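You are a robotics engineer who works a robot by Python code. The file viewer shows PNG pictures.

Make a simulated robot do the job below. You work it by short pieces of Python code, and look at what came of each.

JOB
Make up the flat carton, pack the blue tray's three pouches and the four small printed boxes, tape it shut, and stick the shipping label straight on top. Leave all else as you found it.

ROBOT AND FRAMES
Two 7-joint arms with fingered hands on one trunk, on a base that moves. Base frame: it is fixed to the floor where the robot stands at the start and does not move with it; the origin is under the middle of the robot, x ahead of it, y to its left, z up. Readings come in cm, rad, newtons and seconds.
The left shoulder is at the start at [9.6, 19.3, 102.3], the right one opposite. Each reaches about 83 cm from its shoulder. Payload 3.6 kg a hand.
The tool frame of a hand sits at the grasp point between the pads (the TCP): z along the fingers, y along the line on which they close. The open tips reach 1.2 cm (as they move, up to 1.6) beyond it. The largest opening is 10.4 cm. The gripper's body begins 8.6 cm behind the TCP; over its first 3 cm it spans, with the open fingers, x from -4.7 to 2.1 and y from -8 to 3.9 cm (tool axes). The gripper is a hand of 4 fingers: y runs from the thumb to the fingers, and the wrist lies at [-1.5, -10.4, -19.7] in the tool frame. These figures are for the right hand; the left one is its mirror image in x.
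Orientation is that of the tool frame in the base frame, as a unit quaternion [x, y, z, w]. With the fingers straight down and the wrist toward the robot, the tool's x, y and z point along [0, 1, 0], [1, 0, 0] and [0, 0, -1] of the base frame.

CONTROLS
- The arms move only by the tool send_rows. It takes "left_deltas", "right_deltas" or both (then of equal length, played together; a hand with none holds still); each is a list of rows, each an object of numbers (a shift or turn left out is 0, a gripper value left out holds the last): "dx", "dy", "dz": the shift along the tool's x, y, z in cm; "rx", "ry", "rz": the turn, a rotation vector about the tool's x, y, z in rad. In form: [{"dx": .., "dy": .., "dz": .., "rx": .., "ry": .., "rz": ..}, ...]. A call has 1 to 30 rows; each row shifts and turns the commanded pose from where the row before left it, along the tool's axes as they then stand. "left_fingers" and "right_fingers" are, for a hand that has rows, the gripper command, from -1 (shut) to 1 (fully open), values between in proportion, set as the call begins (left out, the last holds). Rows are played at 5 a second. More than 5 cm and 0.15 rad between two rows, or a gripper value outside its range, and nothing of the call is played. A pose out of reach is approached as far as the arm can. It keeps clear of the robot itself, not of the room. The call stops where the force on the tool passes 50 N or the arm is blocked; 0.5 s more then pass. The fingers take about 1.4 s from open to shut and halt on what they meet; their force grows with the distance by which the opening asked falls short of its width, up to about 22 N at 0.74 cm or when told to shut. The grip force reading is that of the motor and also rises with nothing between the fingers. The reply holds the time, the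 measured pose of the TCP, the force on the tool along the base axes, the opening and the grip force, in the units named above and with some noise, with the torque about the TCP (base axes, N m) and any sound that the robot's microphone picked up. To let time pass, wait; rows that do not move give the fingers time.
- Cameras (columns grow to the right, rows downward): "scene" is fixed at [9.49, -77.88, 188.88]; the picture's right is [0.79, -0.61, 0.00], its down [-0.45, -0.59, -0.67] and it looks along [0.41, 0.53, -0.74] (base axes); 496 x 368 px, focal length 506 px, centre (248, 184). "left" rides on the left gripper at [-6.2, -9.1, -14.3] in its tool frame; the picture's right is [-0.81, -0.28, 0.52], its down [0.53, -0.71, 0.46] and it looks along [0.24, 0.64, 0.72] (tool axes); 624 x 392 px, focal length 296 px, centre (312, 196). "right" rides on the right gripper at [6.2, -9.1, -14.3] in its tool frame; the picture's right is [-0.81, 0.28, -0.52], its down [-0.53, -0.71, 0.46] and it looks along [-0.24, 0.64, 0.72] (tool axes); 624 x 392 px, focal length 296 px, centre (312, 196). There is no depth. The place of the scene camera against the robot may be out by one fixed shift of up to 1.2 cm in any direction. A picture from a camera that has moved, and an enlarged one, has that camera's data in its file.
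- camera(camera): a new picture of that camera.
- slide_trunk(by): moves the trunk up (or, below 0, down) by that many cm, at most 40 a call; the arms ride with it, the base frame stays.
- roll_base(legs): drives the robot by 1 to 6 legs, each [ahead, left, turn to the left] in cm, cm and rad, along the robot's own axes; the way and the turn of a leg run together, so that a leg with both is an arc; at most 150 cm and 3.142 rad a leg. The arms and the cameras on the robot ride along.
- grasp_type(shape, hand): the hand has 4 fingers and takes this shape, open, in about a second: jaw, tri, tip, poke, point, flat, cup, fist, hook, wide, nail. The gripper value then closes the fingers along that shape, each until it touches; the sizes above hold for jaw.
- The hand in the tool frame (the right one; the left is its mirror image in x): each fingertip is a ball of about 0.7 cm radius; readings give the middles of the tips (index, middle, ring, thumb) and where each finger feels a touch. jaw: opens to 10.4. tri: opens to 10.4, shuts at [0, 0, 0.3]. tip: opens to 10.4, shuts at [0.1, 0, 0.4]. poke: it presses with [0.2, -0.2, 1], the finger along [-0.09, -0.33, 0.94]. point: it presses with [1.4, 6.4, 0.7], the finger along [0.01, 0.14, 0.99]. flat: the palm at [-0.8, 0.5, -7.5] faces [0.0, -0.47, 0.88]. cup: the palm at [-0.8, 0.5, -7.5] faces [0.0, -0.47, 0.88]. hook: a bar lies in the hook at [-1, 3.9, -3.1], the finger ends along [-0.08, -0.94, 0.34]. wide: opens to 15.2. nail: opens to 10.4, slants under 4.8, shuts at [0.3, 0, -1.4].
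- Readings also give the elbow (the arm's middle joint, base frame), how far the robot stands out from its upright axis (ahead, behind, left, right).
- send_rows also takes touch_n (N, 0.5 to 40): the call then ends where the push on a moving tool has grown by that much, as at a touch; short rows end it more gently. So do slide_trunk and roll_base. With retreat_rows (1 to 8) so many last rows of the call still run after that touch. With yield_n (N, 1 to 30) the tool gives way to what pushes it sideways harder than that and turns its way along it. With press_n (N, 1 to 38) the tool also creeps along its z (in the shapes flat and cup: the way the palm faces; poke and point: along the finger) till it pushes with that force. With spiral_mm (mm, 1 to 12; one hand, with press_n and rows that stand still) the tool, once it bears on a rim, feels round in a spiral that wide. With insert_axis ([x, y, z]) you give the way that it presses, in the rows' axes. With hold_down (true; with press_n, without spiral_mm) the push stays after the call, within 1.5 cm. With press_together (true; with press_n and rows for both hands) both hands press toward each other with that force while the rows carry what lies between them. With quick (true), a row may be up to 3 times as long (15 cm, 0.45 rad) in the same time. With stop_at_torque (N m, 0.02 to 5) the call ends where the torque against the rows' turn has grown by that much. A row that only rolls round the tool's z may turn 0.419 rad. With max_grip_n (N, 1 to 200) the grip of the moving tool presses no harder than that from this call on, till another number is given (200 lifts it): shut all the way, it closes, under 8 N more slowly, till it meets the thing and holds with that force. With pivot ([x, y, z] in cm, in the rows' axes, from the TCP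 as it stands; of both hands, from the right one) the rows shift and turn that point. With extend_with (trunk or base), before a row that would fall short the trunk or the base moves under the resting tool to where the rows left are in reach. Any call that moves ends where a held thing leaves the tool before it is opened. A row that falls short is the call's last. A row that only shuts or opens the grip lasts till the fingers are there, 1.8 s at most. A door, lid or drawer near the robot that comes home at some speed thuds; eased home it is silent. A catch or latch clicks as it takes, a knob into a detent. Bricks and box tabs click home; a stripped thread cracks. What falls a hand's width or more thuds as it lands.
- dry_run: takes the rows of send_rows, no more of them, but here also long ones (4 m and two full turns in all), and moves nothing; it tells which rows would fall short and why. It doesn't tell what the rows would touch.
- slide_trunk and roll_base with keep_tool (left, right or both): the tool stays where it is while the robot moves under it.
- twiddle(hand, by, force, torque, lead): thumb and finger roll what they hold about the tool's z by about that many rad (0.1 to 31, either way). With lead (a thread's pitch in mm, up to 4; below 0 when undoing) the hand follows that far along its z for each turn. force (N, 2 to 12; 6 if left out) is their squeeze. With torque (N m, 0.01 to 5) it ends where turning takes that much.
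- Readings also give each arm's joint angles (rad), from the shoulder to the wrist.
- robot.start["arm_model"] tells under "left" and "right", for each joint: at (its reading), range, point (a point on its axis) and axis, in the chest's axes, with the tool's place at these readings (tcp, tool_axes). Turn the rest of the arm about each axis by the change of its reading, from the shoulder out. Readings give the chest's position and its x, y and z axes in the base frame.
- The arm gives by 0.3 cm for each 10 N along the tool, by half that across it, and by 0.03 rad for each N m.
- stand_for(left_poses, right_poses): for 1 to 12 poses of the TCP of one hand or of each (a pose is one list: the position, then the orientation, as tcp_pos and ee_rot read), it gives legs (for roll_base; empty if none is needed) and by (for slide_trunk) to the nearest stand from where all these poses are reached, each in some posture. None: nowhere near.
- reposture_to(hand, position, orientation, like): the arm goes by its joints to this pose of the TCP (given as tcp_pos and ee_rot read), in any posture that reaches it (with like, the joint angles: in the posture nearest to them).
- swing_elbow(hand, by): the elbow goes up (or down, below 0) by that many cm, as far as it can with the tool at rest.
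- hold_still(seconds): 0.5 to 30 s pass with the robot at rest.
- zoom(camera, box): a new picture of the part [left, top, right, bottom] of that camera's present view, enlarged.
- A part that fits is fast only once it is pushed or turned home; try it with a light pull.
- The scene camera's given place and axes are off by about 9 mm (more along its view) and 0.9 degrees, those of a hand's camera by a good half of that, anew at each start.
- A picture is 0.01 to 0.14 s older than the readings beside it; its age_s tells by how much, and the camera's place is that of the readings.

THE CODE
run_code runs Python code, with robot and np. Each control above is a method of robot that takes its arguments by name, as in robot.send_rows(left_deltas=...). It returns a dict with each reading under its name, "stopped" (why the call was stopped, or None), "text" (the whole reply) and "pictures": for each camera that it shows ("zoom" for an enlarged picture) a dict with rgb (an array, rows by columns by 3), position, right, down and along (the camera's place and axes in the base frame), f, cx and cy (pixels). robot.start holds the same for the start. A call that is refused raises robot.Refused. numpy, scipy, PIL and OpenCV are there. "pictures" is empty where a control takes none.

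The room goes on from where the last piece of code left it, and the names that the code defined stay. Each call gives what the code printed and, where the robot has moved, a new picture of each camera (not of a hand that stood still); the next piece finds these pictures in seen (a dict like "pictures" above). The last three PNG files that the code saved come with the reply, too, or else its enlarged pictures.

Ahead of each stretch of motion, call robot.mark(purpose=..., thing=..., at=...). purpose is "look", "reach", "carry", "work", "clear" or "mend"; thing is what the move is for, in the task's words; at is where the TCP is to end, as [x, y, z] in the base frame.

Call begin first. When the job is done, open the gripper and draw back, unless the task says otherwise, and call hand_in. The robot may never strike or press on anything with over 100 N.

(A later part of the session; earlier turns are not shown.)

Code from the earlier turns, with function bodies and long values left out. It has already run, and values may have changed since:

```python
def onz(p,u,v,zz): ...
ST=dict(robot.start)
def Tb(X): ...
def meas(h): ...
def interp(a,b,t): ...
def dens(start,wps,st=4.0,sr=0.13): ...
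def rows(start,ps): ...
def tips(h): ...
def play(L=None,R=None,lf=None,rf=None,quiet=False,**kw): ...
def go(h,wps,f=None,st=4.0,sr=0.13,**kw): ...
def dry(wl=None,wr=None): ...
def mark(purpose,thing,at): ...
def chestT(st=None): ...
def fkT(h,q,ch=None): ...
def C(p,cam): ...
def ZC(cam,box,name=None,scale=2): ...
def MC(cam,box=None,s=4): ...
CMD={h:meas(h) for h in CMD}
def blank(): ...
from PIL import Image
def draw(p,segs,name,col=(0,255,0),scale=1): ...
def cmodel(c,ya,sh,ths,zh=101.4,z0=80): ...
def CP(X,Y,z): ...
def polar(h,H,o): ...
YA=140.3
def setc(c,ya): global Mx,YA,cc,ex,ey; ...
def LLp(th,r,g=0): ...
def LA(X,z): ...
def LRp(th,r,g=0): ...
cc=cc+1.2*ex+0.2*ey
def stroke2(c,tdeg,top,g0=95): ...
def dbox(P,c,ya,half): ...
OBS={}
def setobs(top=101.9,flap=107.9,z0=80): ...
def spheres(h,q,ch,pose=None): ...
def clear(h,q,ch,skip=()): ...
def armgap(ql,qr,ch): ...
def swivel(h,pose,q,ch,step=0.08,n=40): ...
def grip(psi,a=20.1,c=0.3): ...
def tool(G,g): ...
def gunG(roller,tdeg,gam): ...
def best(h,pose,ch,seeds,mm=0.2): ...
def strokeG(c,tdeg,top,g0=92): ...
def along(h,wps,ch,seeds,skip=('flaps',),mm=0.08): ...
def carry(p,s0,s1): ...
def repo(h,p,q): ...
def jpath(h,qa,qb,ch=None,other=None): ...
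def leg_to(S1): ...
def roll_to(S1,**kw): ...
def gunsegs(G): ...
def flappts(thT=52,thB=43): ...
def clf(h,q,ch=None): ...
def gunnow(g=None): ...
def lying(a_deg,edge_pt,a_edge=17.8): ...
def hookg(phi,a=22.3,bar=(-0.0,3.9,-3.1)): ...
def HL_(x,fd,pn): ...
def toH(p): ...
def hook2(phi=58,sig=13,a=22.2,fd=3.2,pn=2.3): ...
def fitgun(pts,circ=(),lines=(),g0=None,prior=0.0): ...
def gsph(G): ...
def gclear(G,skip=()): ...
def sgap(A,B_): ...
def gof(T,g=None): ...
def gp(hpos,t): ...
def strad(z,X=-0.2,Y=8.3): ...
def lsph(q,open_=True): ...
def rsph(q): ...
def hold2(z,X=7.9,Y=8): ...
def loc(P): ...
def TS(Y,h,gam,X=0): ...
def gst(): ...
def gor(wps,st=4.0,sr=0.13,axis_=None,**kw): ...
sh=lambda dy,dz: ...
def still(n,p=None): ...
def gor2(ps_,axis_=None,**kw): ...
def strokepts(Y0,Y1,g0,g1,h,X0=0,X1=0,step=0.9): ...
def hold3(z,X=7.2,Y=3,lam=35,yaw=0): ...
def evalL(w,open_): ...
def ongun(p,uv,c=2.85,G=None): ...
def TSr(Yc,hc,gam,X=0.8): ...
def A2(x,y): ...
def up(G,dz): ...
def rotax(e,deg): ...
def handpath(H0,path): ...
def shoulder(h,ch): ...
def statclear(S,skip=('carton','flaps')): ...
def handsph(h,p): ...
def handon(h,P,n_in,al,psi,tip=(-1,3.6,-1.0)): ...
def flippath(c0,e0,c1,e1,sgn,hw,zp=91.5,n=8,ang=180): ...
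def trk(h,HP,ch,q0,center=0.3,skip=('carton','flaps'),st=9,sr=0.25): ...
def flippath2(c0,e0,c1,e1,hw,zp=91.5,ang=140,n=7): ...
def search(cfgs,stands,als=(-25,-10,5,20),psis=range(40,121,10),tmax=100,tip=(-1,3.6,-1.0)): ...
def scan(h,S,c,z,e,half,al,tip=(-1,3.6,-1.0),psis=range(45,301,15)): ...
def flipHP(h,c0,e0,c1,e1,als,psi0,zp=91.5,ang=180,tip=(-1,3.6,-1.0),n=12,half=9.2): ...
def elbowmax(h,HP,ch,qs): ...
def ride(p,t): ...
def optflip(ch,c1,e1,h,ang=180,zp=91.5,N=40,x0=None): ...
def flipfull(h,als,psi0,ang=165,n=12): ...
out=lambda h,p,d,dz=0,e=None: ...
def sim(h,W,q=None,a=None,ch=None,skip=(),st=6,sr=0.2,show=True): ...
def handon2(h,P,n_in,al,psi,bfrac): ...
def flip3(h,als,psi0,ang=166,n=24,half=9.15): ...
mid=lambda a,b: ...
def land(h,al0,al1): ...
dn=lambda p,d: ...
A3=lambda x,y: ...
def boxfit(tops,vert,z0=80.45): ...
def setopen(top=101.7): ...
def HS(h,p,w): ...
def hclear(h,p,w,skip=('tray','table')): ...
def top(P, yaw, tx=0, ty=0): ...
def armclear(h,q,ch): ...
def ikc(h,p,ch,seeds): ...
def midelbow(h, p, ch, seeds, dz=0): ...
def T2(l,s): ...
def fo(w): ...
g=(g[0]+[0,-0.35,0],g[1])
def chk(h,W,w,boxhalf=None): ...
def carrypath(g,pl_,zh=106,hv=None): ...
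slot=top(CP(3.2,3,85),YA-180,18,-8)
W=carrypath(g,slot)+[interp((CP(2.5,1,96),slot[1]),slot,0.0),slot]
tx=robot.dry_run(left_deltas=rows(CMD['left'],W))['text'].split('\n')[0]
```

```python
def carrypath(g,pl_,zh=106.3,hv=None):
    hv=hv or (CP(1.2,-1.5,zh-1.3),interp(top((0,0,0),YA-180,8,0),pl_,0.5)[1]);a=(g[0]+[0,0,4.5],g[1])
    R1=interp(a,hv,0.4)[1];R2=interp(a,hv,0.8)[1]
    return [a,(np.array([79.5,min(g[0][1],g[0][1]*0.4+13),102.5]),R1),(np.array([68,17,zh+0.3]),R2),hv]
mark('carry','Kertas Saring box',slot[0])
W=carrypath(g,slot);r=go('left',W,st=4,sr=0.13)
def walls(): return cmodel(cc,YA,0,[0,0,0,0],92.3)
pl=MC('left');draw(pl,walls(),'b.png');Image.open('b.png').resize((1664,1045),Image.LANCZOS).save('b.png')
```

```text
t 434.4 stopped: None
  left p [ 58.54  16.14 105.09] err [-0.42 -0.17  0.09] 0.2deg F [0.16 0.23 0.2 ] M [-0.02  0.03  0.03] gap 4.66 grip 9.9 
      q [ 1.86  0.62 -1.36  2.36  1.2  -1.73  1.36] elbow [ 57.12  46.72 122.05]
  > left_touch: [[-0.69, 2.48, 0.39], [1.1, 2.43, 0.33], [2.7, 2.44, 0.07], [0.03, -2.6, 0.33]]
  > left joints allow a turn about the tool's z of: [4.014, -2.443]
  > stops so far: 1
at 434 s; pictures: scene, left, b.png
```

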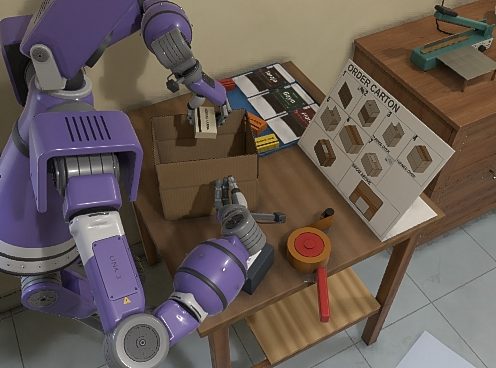

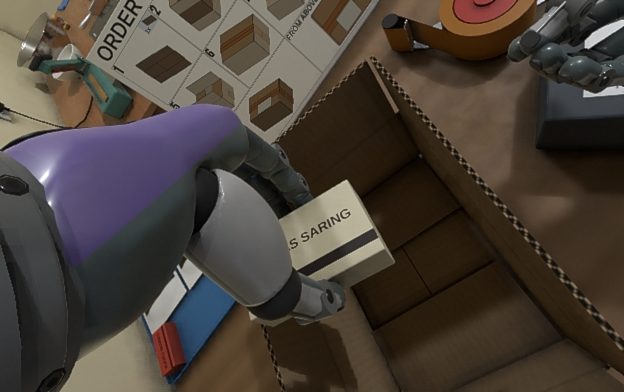

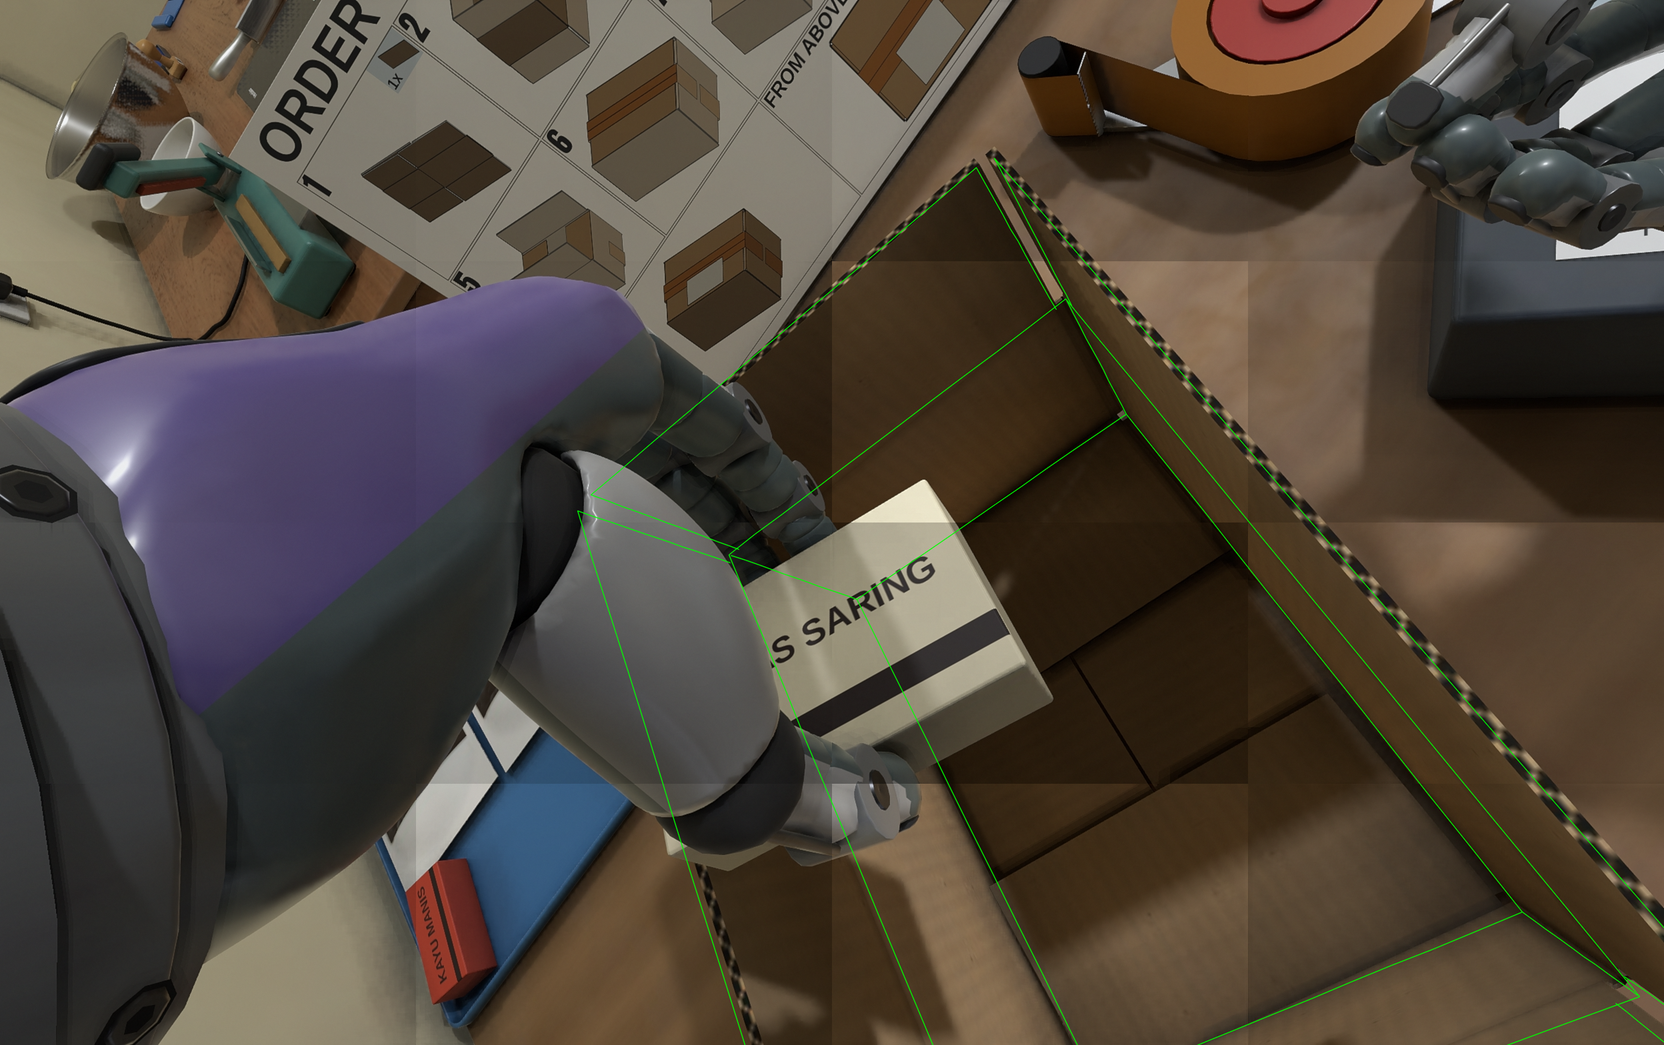

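```python
slot=top(CP(2.95,3,84.3),YA-180,18,-8)
r=go('left',[(CP(2.3,1,96),slot[1]),(slot[0]+[0,0,3],slot[1])],st=3.2,quiet=True)
q=np.array(ST['left_joint angles']);print(armclear('left',q,chestT()),Tb(ST['left_elbow']),Tb(ST['left_force']))
r=go('left',[slot],st=1.0,touch_n=3)
q=np.array(ST['left_joint angles']);print(armclear('left',q,chestT()))
pl=C(robot.camera(camera='left')['pictures']['left'],'left');Image.fromarray(pl['rgb']).resize((1248,784),Image.LANCZOS).save('b.png')
```

```text
(3.0, 'wL') [ 54.29  48.58 112.99] [-0.61 -0.61 -0.6 ]
t 437.6 stopped: None
  left p [55.29 19.47 84.23] err [-0.05 -0.02 -0.07] 0.2deg F [0. 0. 0.] M [-0.02  0.01  0.04] gap 4.66 grip 9.9 
      q [ 1.48  0.67 -1.76  2.26  0.64 -1.51  1.35] elbow [ 53.65  48.34 111.21]
  > left_touch: [[-0.63, 2.42, 0.38], [1.1, 2.5, 0.34], [2.69, 2.38, -0.05], [-0.01, -2.72, 0.27]]
  > left joints allow a turn about the tool's z of: [4.189, -1.571]
  > stops so far: 1
(0.6, 'wL')
at 438 s; pictures: scene, left, b.png
```

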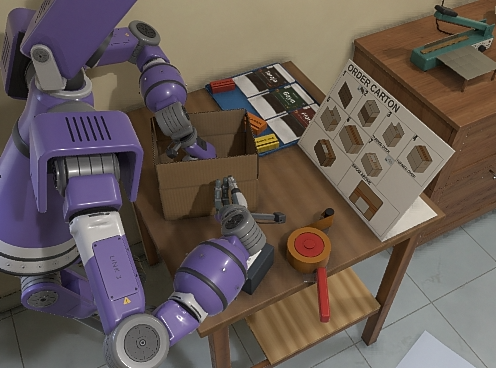

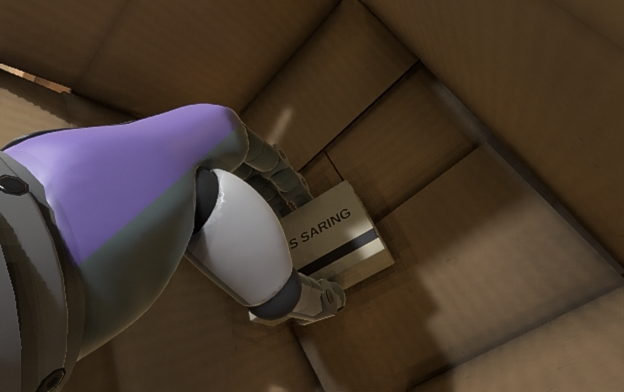

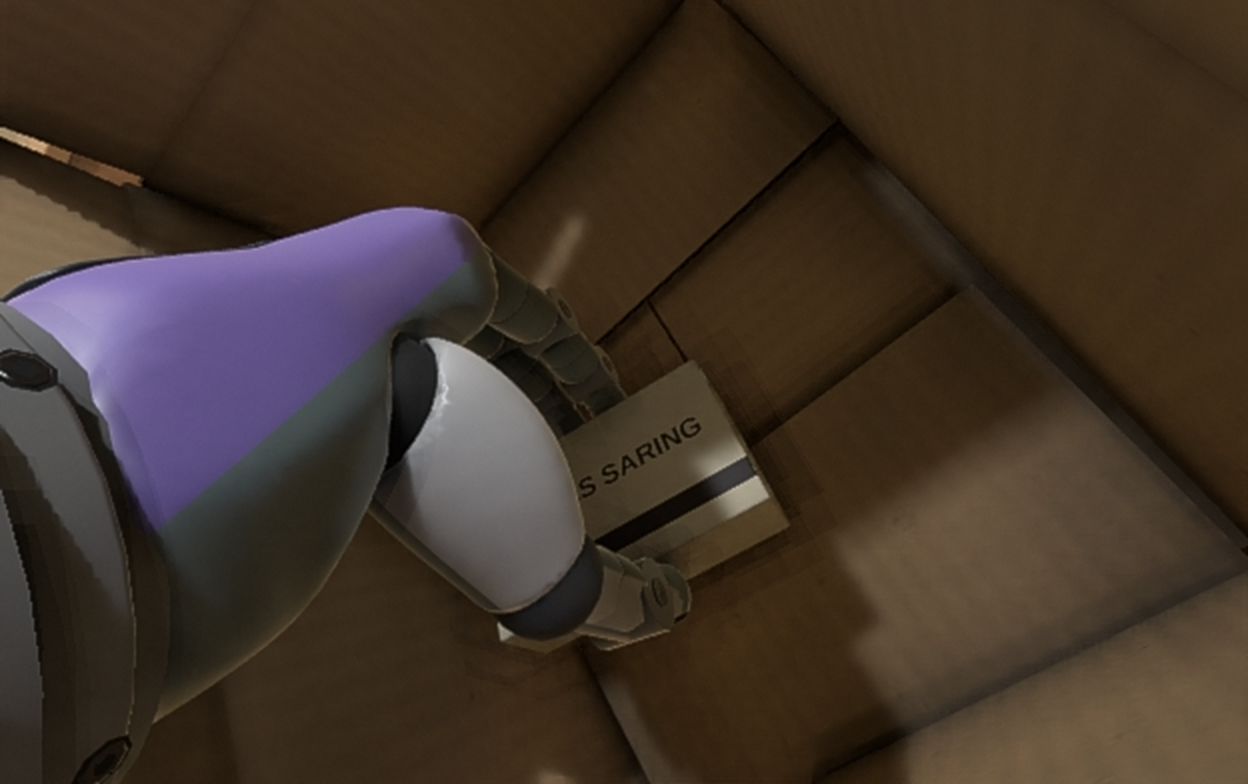

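```python
def release_and_out(slot,w,nxt,fnext):
    mark('clear','carton',slot[0]+[0,0,20])
    r=play(L=[slot],lf=fo(w+1.6),quiet=True)
    r=go('left',[(slot[0]+[0,0,3],slot[1]),(CP(1.8,0.3,97),interp(top((0,0,0),YA-180,8,0),slot,0.7)[1])],st=4,quiet=True)
    p=C(robot.camera(camera='left')['pictures']['left'],'left');Image.fromarray(p['rgb']).resize((1248,784),Image.LANCZOS).save('b.png');return p
gk=top((82.3,55.1,83.3),79,0,5)
p_in=release_and_out(slot,4.9,gk,0)
W=carrypath(gk,slot,zh=105.5)[::-1];W[-1]=(gk[0]+[0,-1,5],gk[1]);W[0]=(W[0][0]+[0,0,-1],W[0][1])
chk('left',W+[gk],5)
mark('reach','Kayu Manis box',gk[0])
r=go('left',W,f=fo(5.0),st=4,sr=0.13)
pl=MC('left',[200,60,520,392]);Image.fromarray(pl['rgb']).crop((900,300,2000,1400)).save('a.png')
```

```text
[ 59.  16. 103.] m 0.14 arm (9.0, 'wall') hand (3.8, 'wL', 6) load 99.0 [57.0, 47.0, 124.0]
   [ 68.  17. 106.] m 0.29 arm (9.5, 'wall') hand (2.5, 'wL', 6) load 99.0 [58.0, 46.0, 124.0]
   [ 80.  35. 102.] m 0.34 arm (3.8, 'wall') hand (2.2, 'wF', 0) load 99.0 [53.0, 52.0, 123.0]
   [82. 54. 88.] m 0.4 arm (1.7, 'wall') hand (1.7, 'wall', 7) load 99.0 [51.0, 54.0, 115.0]
   [82. 55. 83.] m 0.61 arm (3.0, 'wall') hand (0.7, 'wall', 7) load 99.0 [51.0, 53.0, 113.0]
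t 444.1 stopped: None
  left p [82.26 54.11 88.75] err [-0.04  0.01  0.45] 0.2deg F [ 0.54 -0.82  0.1 ] M [ 0.    0.03 -0.02] gap 4.95 grip 0.1 
      q [ 1.56  0.91 -1.45  1.28  0.75 -1.46  1.98] elbow [ 51.06  54.2  115.72]
  > left joints allow a turn about the tool's z of: [1.396, -0.873]
  > stops so far: 1
at 444 s; pictures: scene, left, b.png, a.png
```

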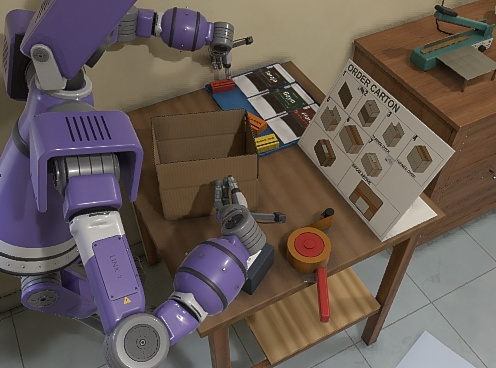

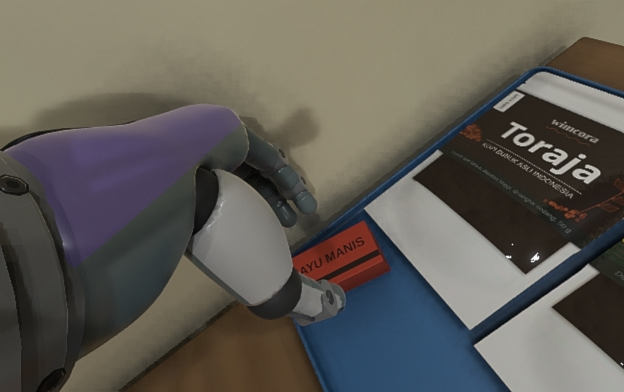

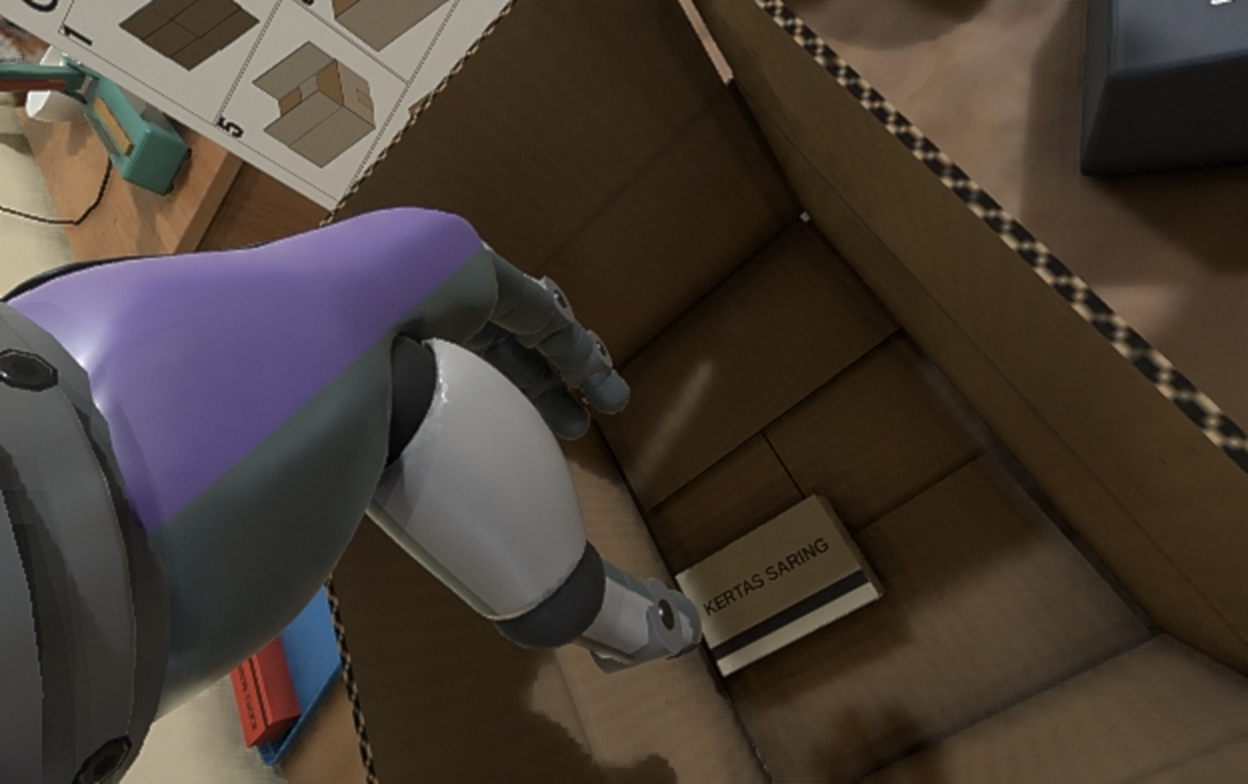

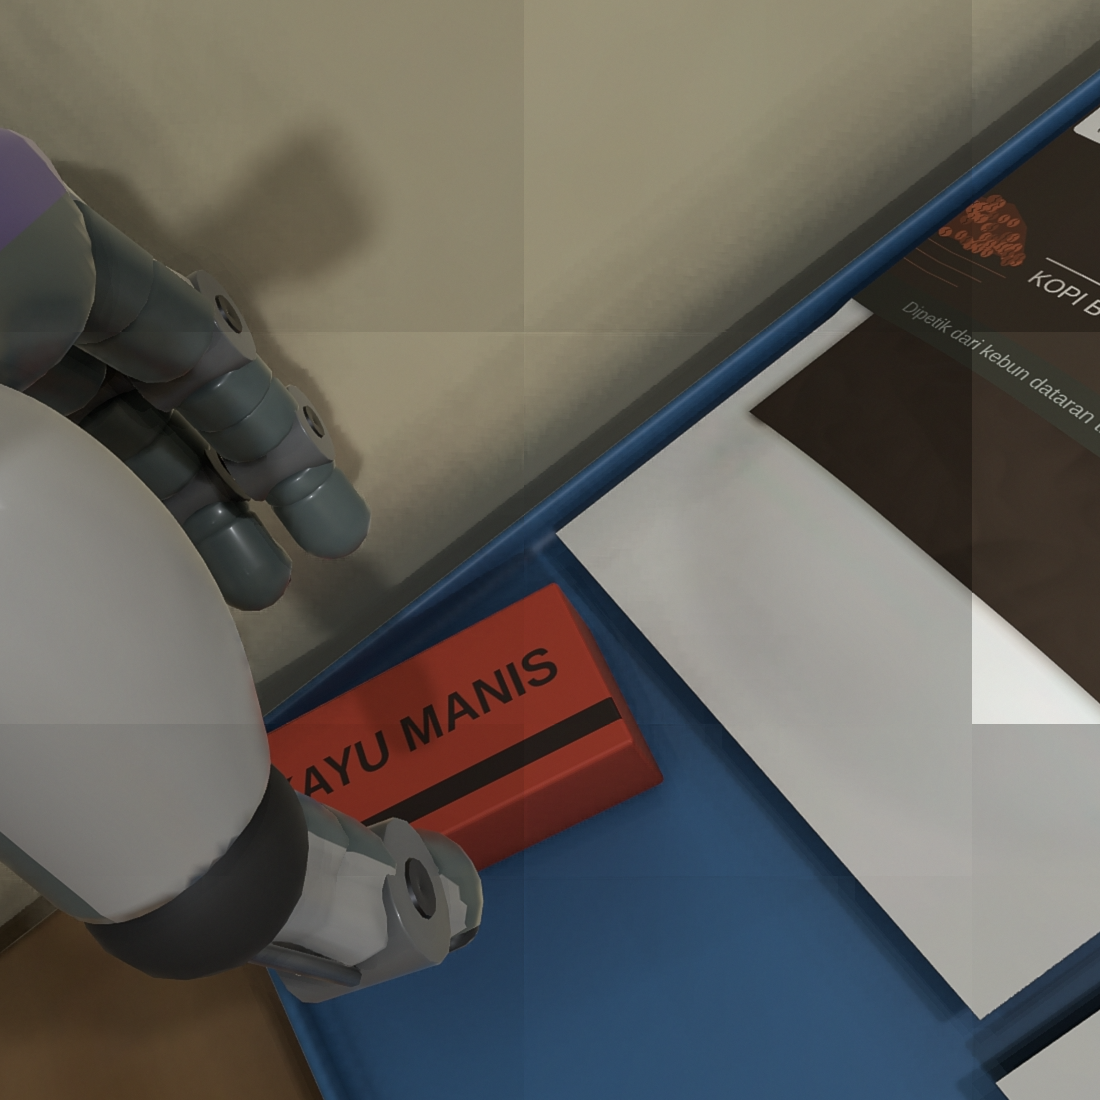

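```python
import inspect
ps=C(robot.camera(camera='scene')['pictures']['scene'],'scene')
Image.fromarray(ps['rgb']).resize((992,736),Image.LANCZOS).save('a.png')
pl_=C(robot.camera(camera='left')['pictures']['left'],'left')
Image.fromarray(pl_['rgb']).resize((1248,784),Image.LANCZOS).save('b.png')
print(meas('left'),tips('left'),gk)
```

```text
(array([82.26, 54.11, 88.75]), array([[-0.98,  0.19,  0.09],
       [ 0.19,  0.98, -0.02],
       [-0.09, -0.  , -1.  ]])) [[83.55 57.12 88.44]
 [81.81 57.4  88.24]
 [80.26 57.95 88.48]
 [81.62 50.95 88.44]] (array([82.3, 55.1, 83.3]), array([[-0.98,  0.19,  0.09],
       [ 0.19,  0.98, -0.02],
       [-0.09,  0.  , -1.  ]]))
at 444 s; pictures: a.png, b.png
```

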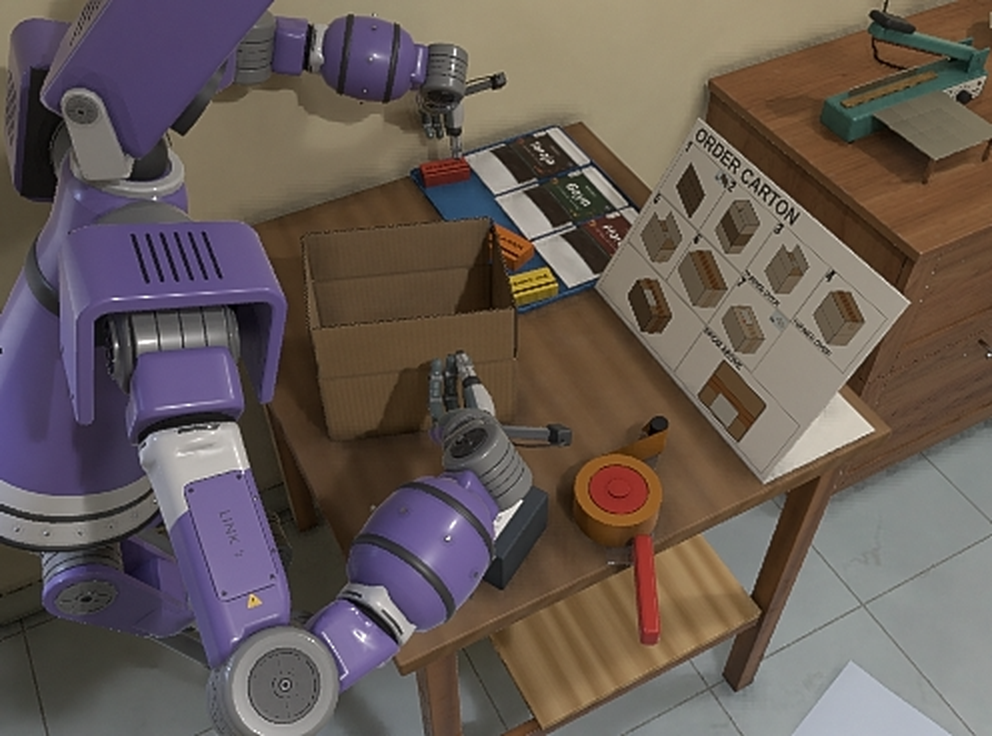

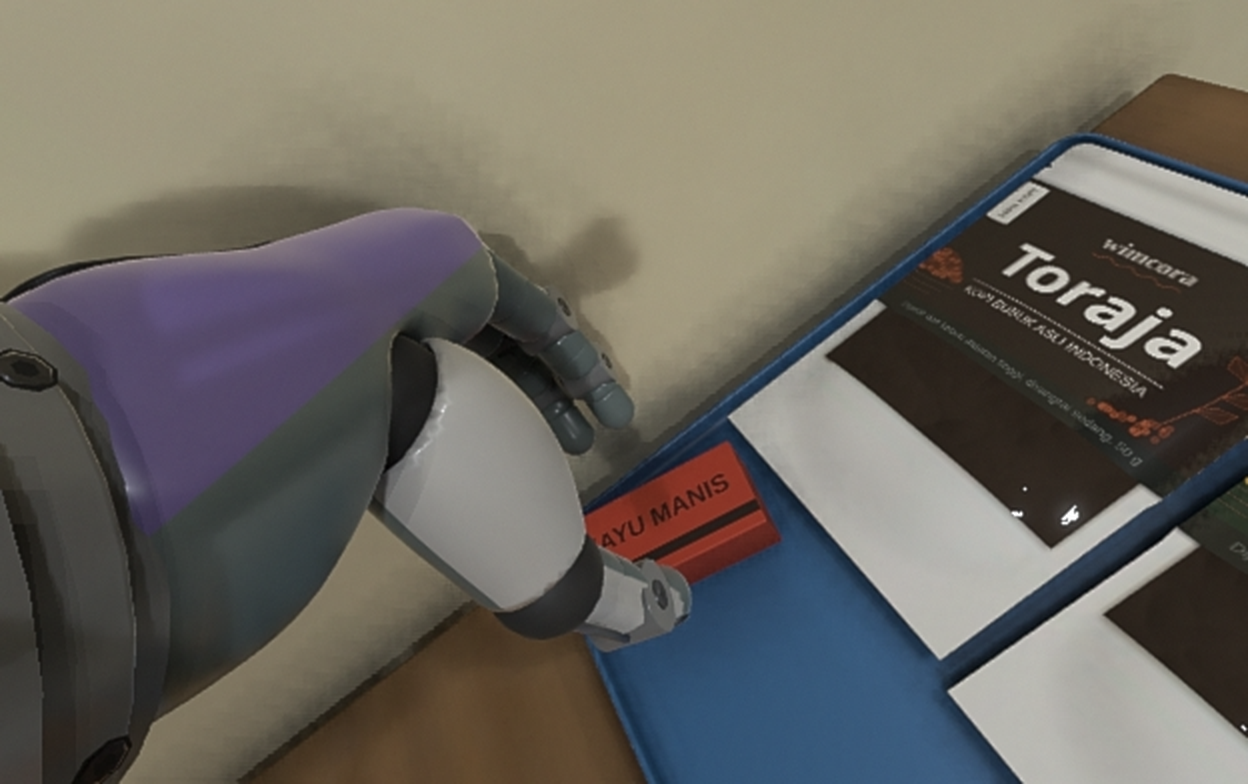

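```python
r=go('left',[(gk[0]+[0,0,2.2],gk[1]),gk],st=2.0,touch_n=3)
print(tips('left'),ST.get('left_touch'))
p=ZC('left',[200,120,440,330],'a.png',2)
```

```text
t 447.0 stopped: stopped in row 4 (left hand): the force on the tool changed by as much as was asked; the commanded pose now lies on the row's line, as far along as the tool got
  left p [82.3  55.01 83.41] err [-0.   -0.09  0.11] 0.5deg F [-0.32 -1.68  0.1 ] M [ 0.01 -0.01  0.01] gap 4.98 grip 0.0 
      q [ 1.47  0.85 -1.45  1.14  0.7  -1.34  1.99] elbow [ 50.93  52.9  113.41]
  > left_touch: [-, [1.2, 6.2, -3.49], -, -]
  > left joints allow a turn about the tool's z of: [1.222, -0.698]
  > stops so far: 1
  > stopped in row 4 (left hand): the force on the tool changed by as much as was asked; the commanded pose now lies on the row's line, as far along as the tool got
[[83.6  58.02 83.12]
 [81.86 58.31 82.92]
 [80.31 58.85 83.16]
 [81.65 51.85 83.08]] [None, [1.2, 6.2, -3.49], None, None]
at 447 s; pictures: scene, left, a.png
```

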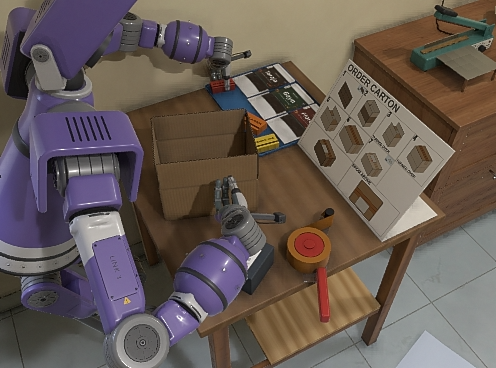

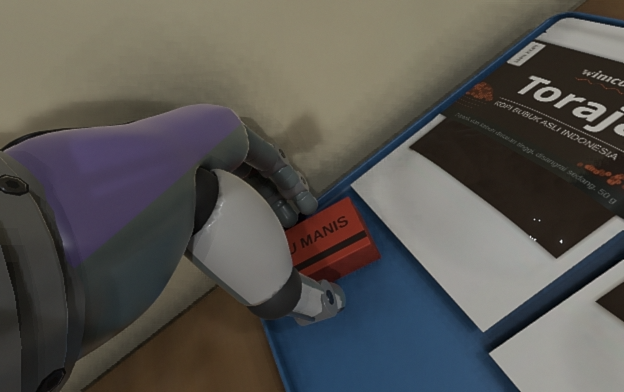

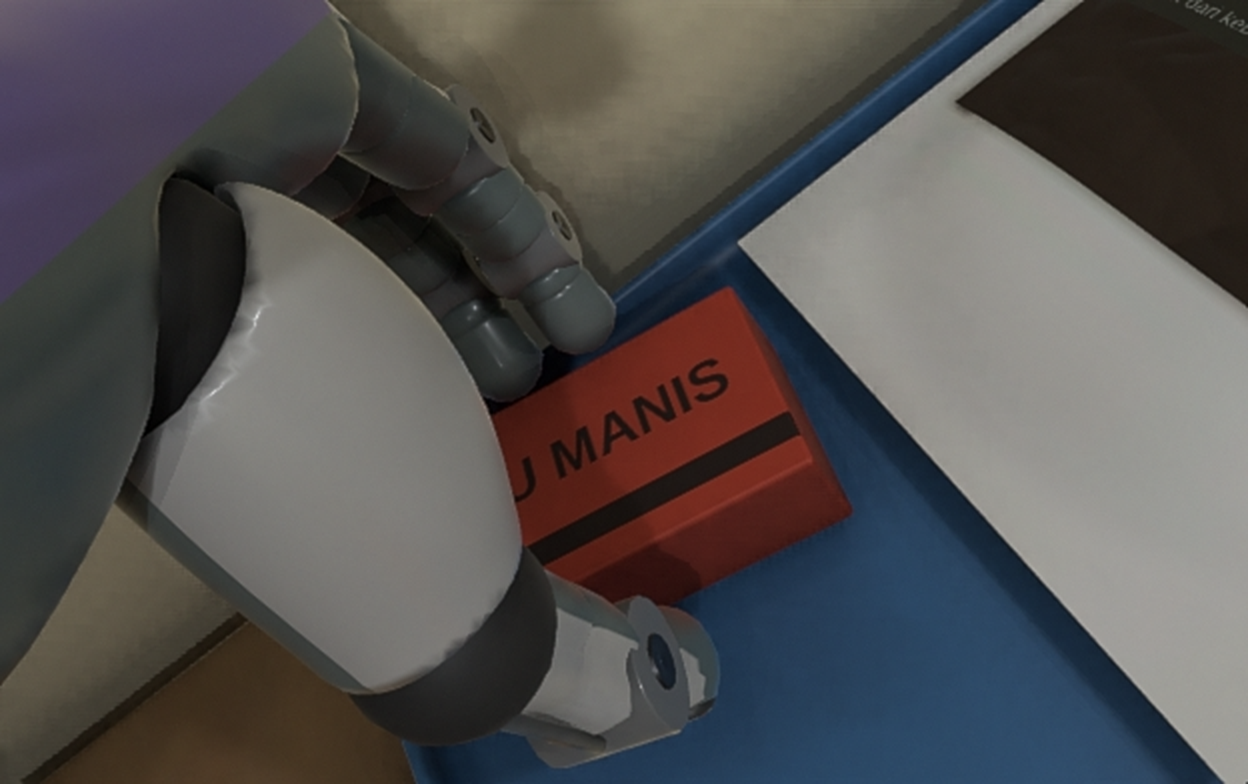

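```python
Rk=gk[1];CMD['left']=(meas('left')[0],Rk)
gk2=(np.array([81.9,53.2,82.15]),Rk)
r=go('left',[(np.array([82.22,54.6,83.0]),Rk),(np.array([81.95,53.4,82.8]),Rk),gk2],st=1.0,touch_n=4)
print(tips('left'),ST.get('left_touch'))
p=ZC('left',[200,120,440,330],'a.png',2)
```

```text
t 448.7 stopped: None
  left p [81.77 53.3  82.11] err [-0.13  0.1  -0.04] 0.4deg F [ 0.2  -0.57 -0.1 ] M [ 0.04  0.03 -0.01] gap 4.99 grip 0.0 
      q [ 1.44  0.83 -1.45  1.16  0.68 -1.35  2.03] elbow [ 51.24  52.14 112.56]
  > left joints allow a turn about the tool's z of: [1.396, -0.698]
  > stops so far: 1
[[83.07 56.32 81.81]
 [81.33 56.6  81.61]
 [79.78 57.15 81.86]
 [81.12 50.15 81.79]] [None, [1.2, 6.2, -3.49], None, None]
at 449 s; pictures: scene, left, a.png
```

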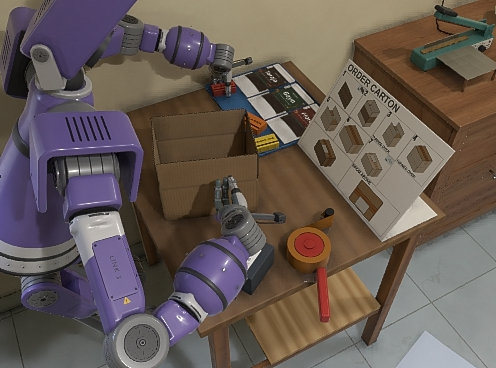

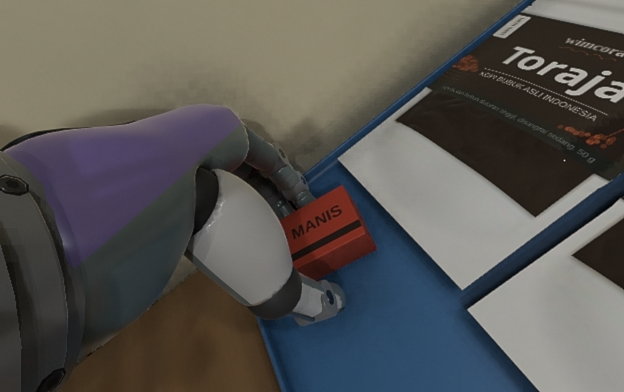

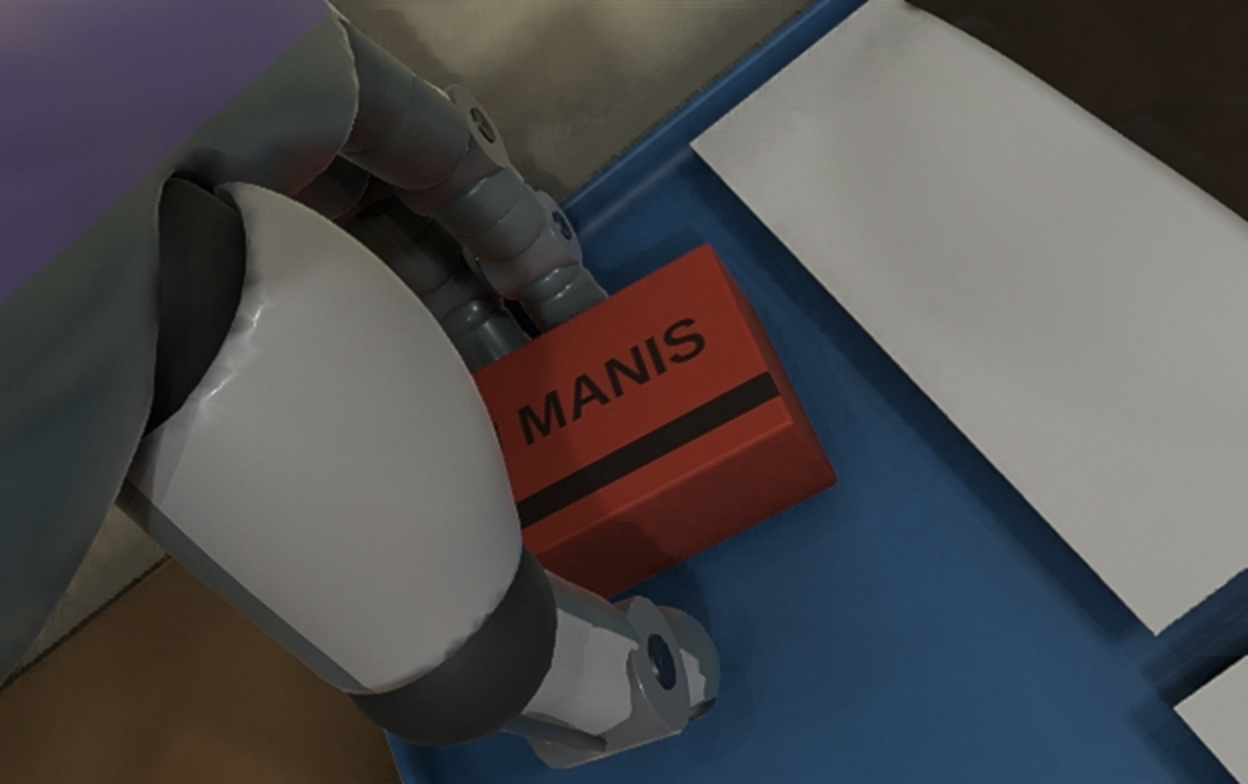

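```python
r=play(L=[gk2],lf=-1,max_grip_n=10)
setopen()
slotk=top(CP(-4.2,3,84.5),YA-180,22,16)
W=carrypath(gk2,slotk)
W[0]=(W[0][0]+[0,-1.0,0],W[0][1])
Wd=[(CP(-0.5,1,96),interp(W[-1],slotk,0.7)[1]),(slotk[0]+[0,0,3],slotk[1]),slotk]
chk('left',W+Wd,3.6,(4,1.8,1.7))
d=dry(W+Wd)
blank()
```

```text
t 450.2 stopped: None
  left p [81.79 53.31 82.14] err [-0.11  0.11 -0.01] 0.4deg F [-0.31 -0.56 -0.2 ] M [-0.03 -0.01  0.  ] gap 3.21 grip 10.0 
      q [ 1.44  0.83 -1.45  1.16  0.68 -1.35  2.03] elbow [ 51.24  52.14 112.56]
  > left_mean force: [-0.13, 0.03, -0.11]
  > left_touch: [[-0.55, 1.78, 0.35], [1.12, 1.7, 0.37], [2.7, 1.56, 0.02], [-0.16, -2.03, 0.28]]
  > right_mean force: [0.15, 0.02, 0.1]
  > left joints allow a turn about the tool's z of: [1.396, -0.698]
  > stops so far: 1
   [82. 52. 87.] m 0.55 arm (3.1, 'wall') hand (4.1, 'wall', 7) load 6.8 [51.0, 53.0, 115.0]
   [ 80.  34. 102.] m 0.43 arm (1.9, 'wall') hand (7.3, 'wall', 8) load 10.0 [53.0, 53.0, 123.0]
   [ 68.  17. 107.] m 0.44 arm (3.4, 'wall') hand (2.7, 'wF', 0) load 2.1 [56.0, 48.0, 125.0]
   [ 59.  16. 105.] m 0.17 arm (5.4, 'wall') hand (3.2, 'wL', 6) load 2.4 [55.0, 51.0, 125.0]
   [56. 16. 96.] m 0.15 arm (5.1, 'wall') hand (2.9, 'wL', 14) load 4.1 [54.0, 51.0, 121.0]
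   [53. 13. 88.] m 0.19 arm (4.0, 'wL') hand (2.1, 'wR', 18) load 0.3 [56.0, 48.0, 117.0]
   [53. 13. 84.] m 0.3 arm (1.1, 'wL') hand (0.4, 'wR', 18) load 0.3 [55.0, 48.0, 114.0]
every row is in reach
left fingertips at the last pose, as now bent (base frame): [[55.6, 2.3, 83.4], [56.2, 3.9, 83.0], [57.0, 5.4, 83.0], [51.9, 5.0, 85.2]]
at 450 s; pictures: scene, left, x.png
```

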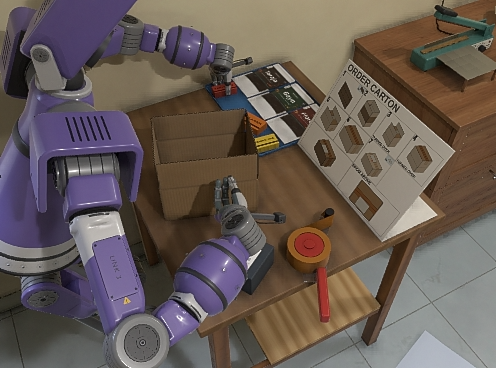

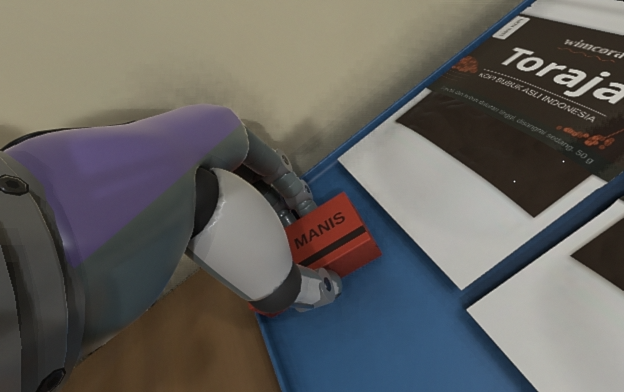

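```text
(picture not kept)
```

```python
mark('carry','Kayu Manis box',slotk[0])
W[1]=(np.array([79.5,31,101.5]),W[1][1])
r=go('left',W+Wd[:1],st=4.0,sr=0.12)
p=MC('left',s=2);draw(p,walls(),'a.png')
```

```text
t 455.5 stopped: None
  left p [56.01 15.7  95.91] err [-0.02  0.13 -0.09] 0.3deg F [ 0.35 -0.25 -0.7 ] M [0.01 0.   0.  ] gap 3.07 grip 10.1 
      q [ 1.53  0.8  -1.39  2.35  1.06 -1.4   1.36] elbow [ 52.54  51.51 114.38]
  > left_touch: [[-0.47, 1.83, 0.4], [1.09, 1.6, 0.48], [2.79, 1.63, 0.0], [0.01, -1.98, 0.29]]
  > left joints allow a turn about the tool's z of: [4.014, -1.745]
  > stops so far: 1
at 456 s; pictures: scene, left, a.png
```

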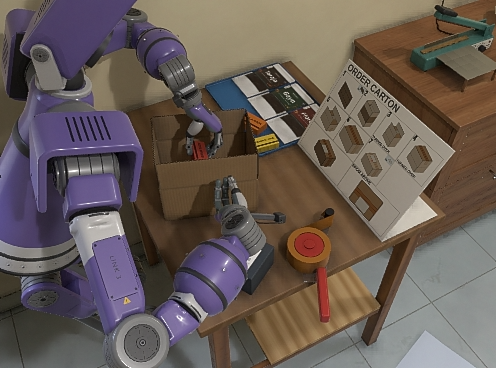

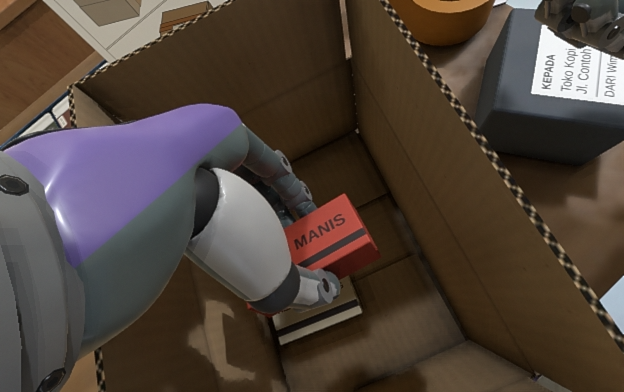

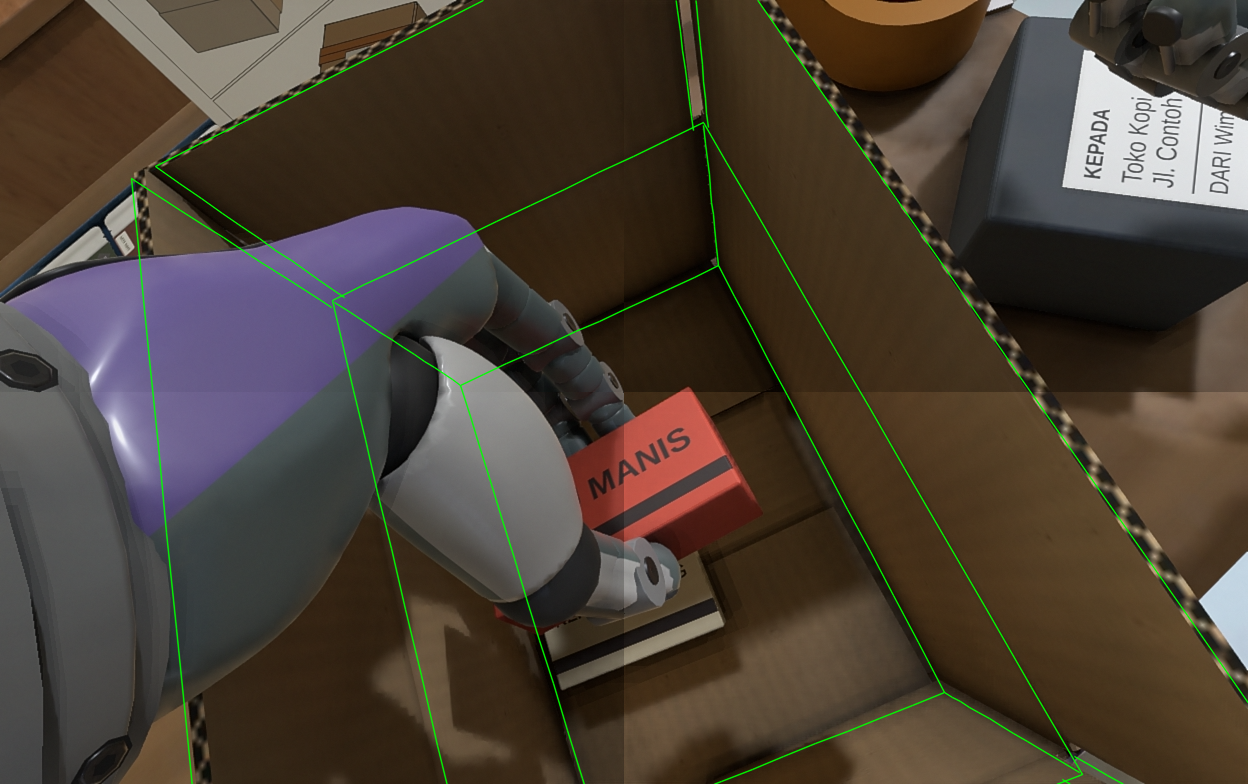

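```python
slotk=top(CP(-4.2,3,83.6),YA-180,22,16)
r=go('left',[(slotk[0]+[0,0,4],slotk[1])],st=4,quiet=True)
if not r['stopped']: r=go('left',[slotk],st=1.5,touch_n=2.5)
p=MC('left',s=2);draw(p,walls(),'a.png')
```

```text
t 458.7 stopped: stopped in row 3 (left hand): the force on the tool changed by as much as was asked; the commanded pose now lies on the row's line, as far along as the tool got
  left p [53.02 12.94 84.53] err [0.14 0.16 0.93] 0.2deg F [0.59 0.1  1.3 ] M [ 0.    0.   -0.03] gap 2.96 grip 10.2 
      q [ 1.29  0.7  -1.55  2.21  0.74 -1.25  1.41] elbow [ 50.76  48.97 107.81]
  > left_touch: [[-0.52, 1.71, 0.45], [1.14, 1.64, 0.41], [2.74, 1.58, 0.01], [0.05, -2.06, 0.32]]
  > left joints allow a turn about the tool's z of: [4.014, -1.745]
  > the left forearm leant on something, up to 14 N
  > stops so far: 1
  > stopped in row 3 (left hand): the force on the tool changed by as much as was asked; the commanded pose now lies on the row's line, as far along as the tool got
at 459 s; pictures: scene, left, a.png
```

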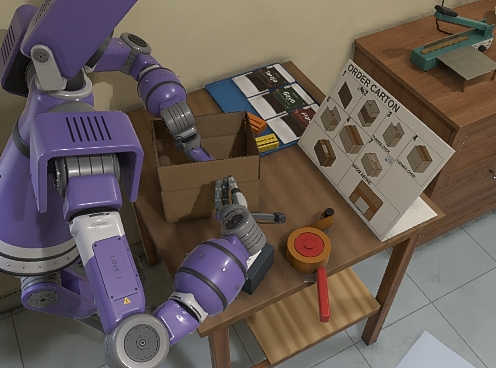

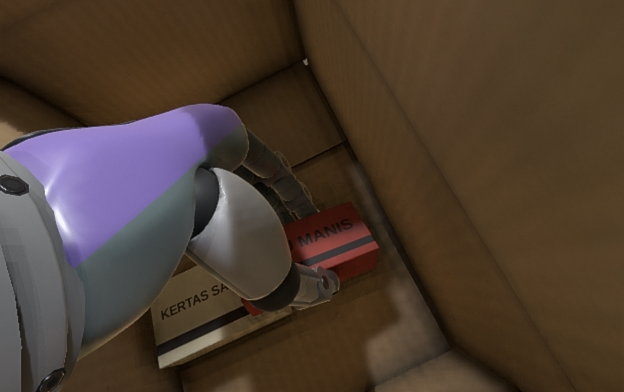

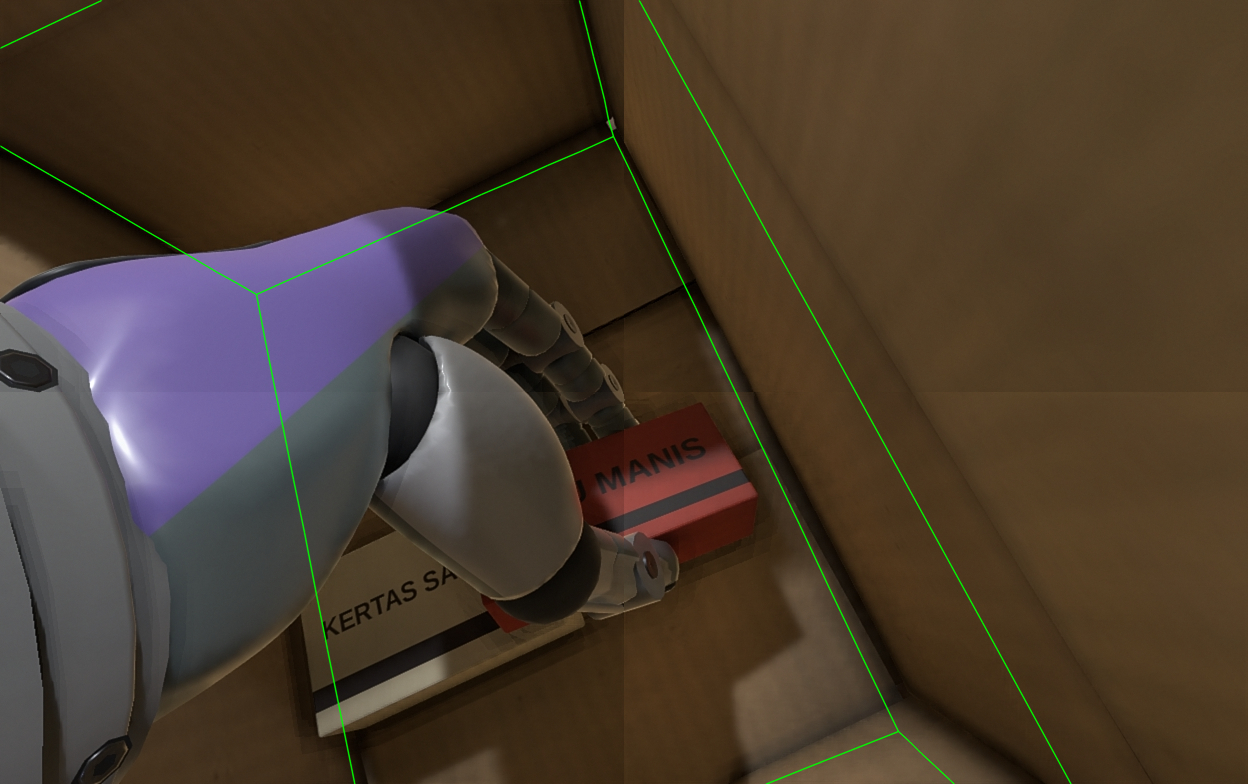

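```python
pz=ZC('left',[130,180,410,380],'a.png',2)
for nm,(u,v,z) in dict(kert_nl_bot=(320,737,81),kert_nr_bot=(583,625,81),kert_nl_top=(314,698,82.8),kayu_fr_top=(703,403,83.8),kayu_nr_top=(757,492,84.5),kayu_nr_bot=(755,530,82.0),kayu_nl_bot=(508,632,83.2),kayu_nl_top=(483,597,85.6)).items():
    print(nm,loc(onz(p,u,v,z)))
print([loc(t) for t in tips('left')],loc(meas('left')[0]))
q=np.array(ST['left_joint angles']);print(armclear('left',q,chestT()),[loc(x) for x in fkT('left',q,chestT())[2]])
pS=ZC('scene',[130,60,300,230],'b.png',2);draw(pS,walls(),'b.png')
```

```text
kert_nl_bot [ 9.26  6.3  81.  ]
kert_nr_bot [-0.77  6.19 81.  ]
kert_nl_top [ 7.93  5.1  82.8 ]
kayu_fr_top [-7.43  1.33 83.8 ]
kayu_nr_top [-7.73  4.6  84.5 ]
kayu_nr_bot [-7.4   5.49 82.  ]
kayu_nl_bot [ 1.01  5.52 83.2 ]
kayu_nl_top [ 0.54  4.46 85.6 ]
[array([-4.57,  1.1 , 83.55]), array([-3.05,  1.26, 83.05]), array([-1.28,  1.27, 83.1 ]), array([-4.02,  5.27, 85.19])] [-4.    2.92 84.53]
(-0.5, 'wL') [array([ -0.02,  30.42, 123.38]), array([  6.52,  32.26, 123.38]), array([ 13.88,  28.43, 119.05]), array([ 29.32,  17.41, 107.84]), array([ 21.42,  12.18, 105.92]), array([  2.92,   5.77, 105.52]), array([  1.7 ,   4.28, 100.37])]
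at 459 s; pictures: a.png, b.png
```

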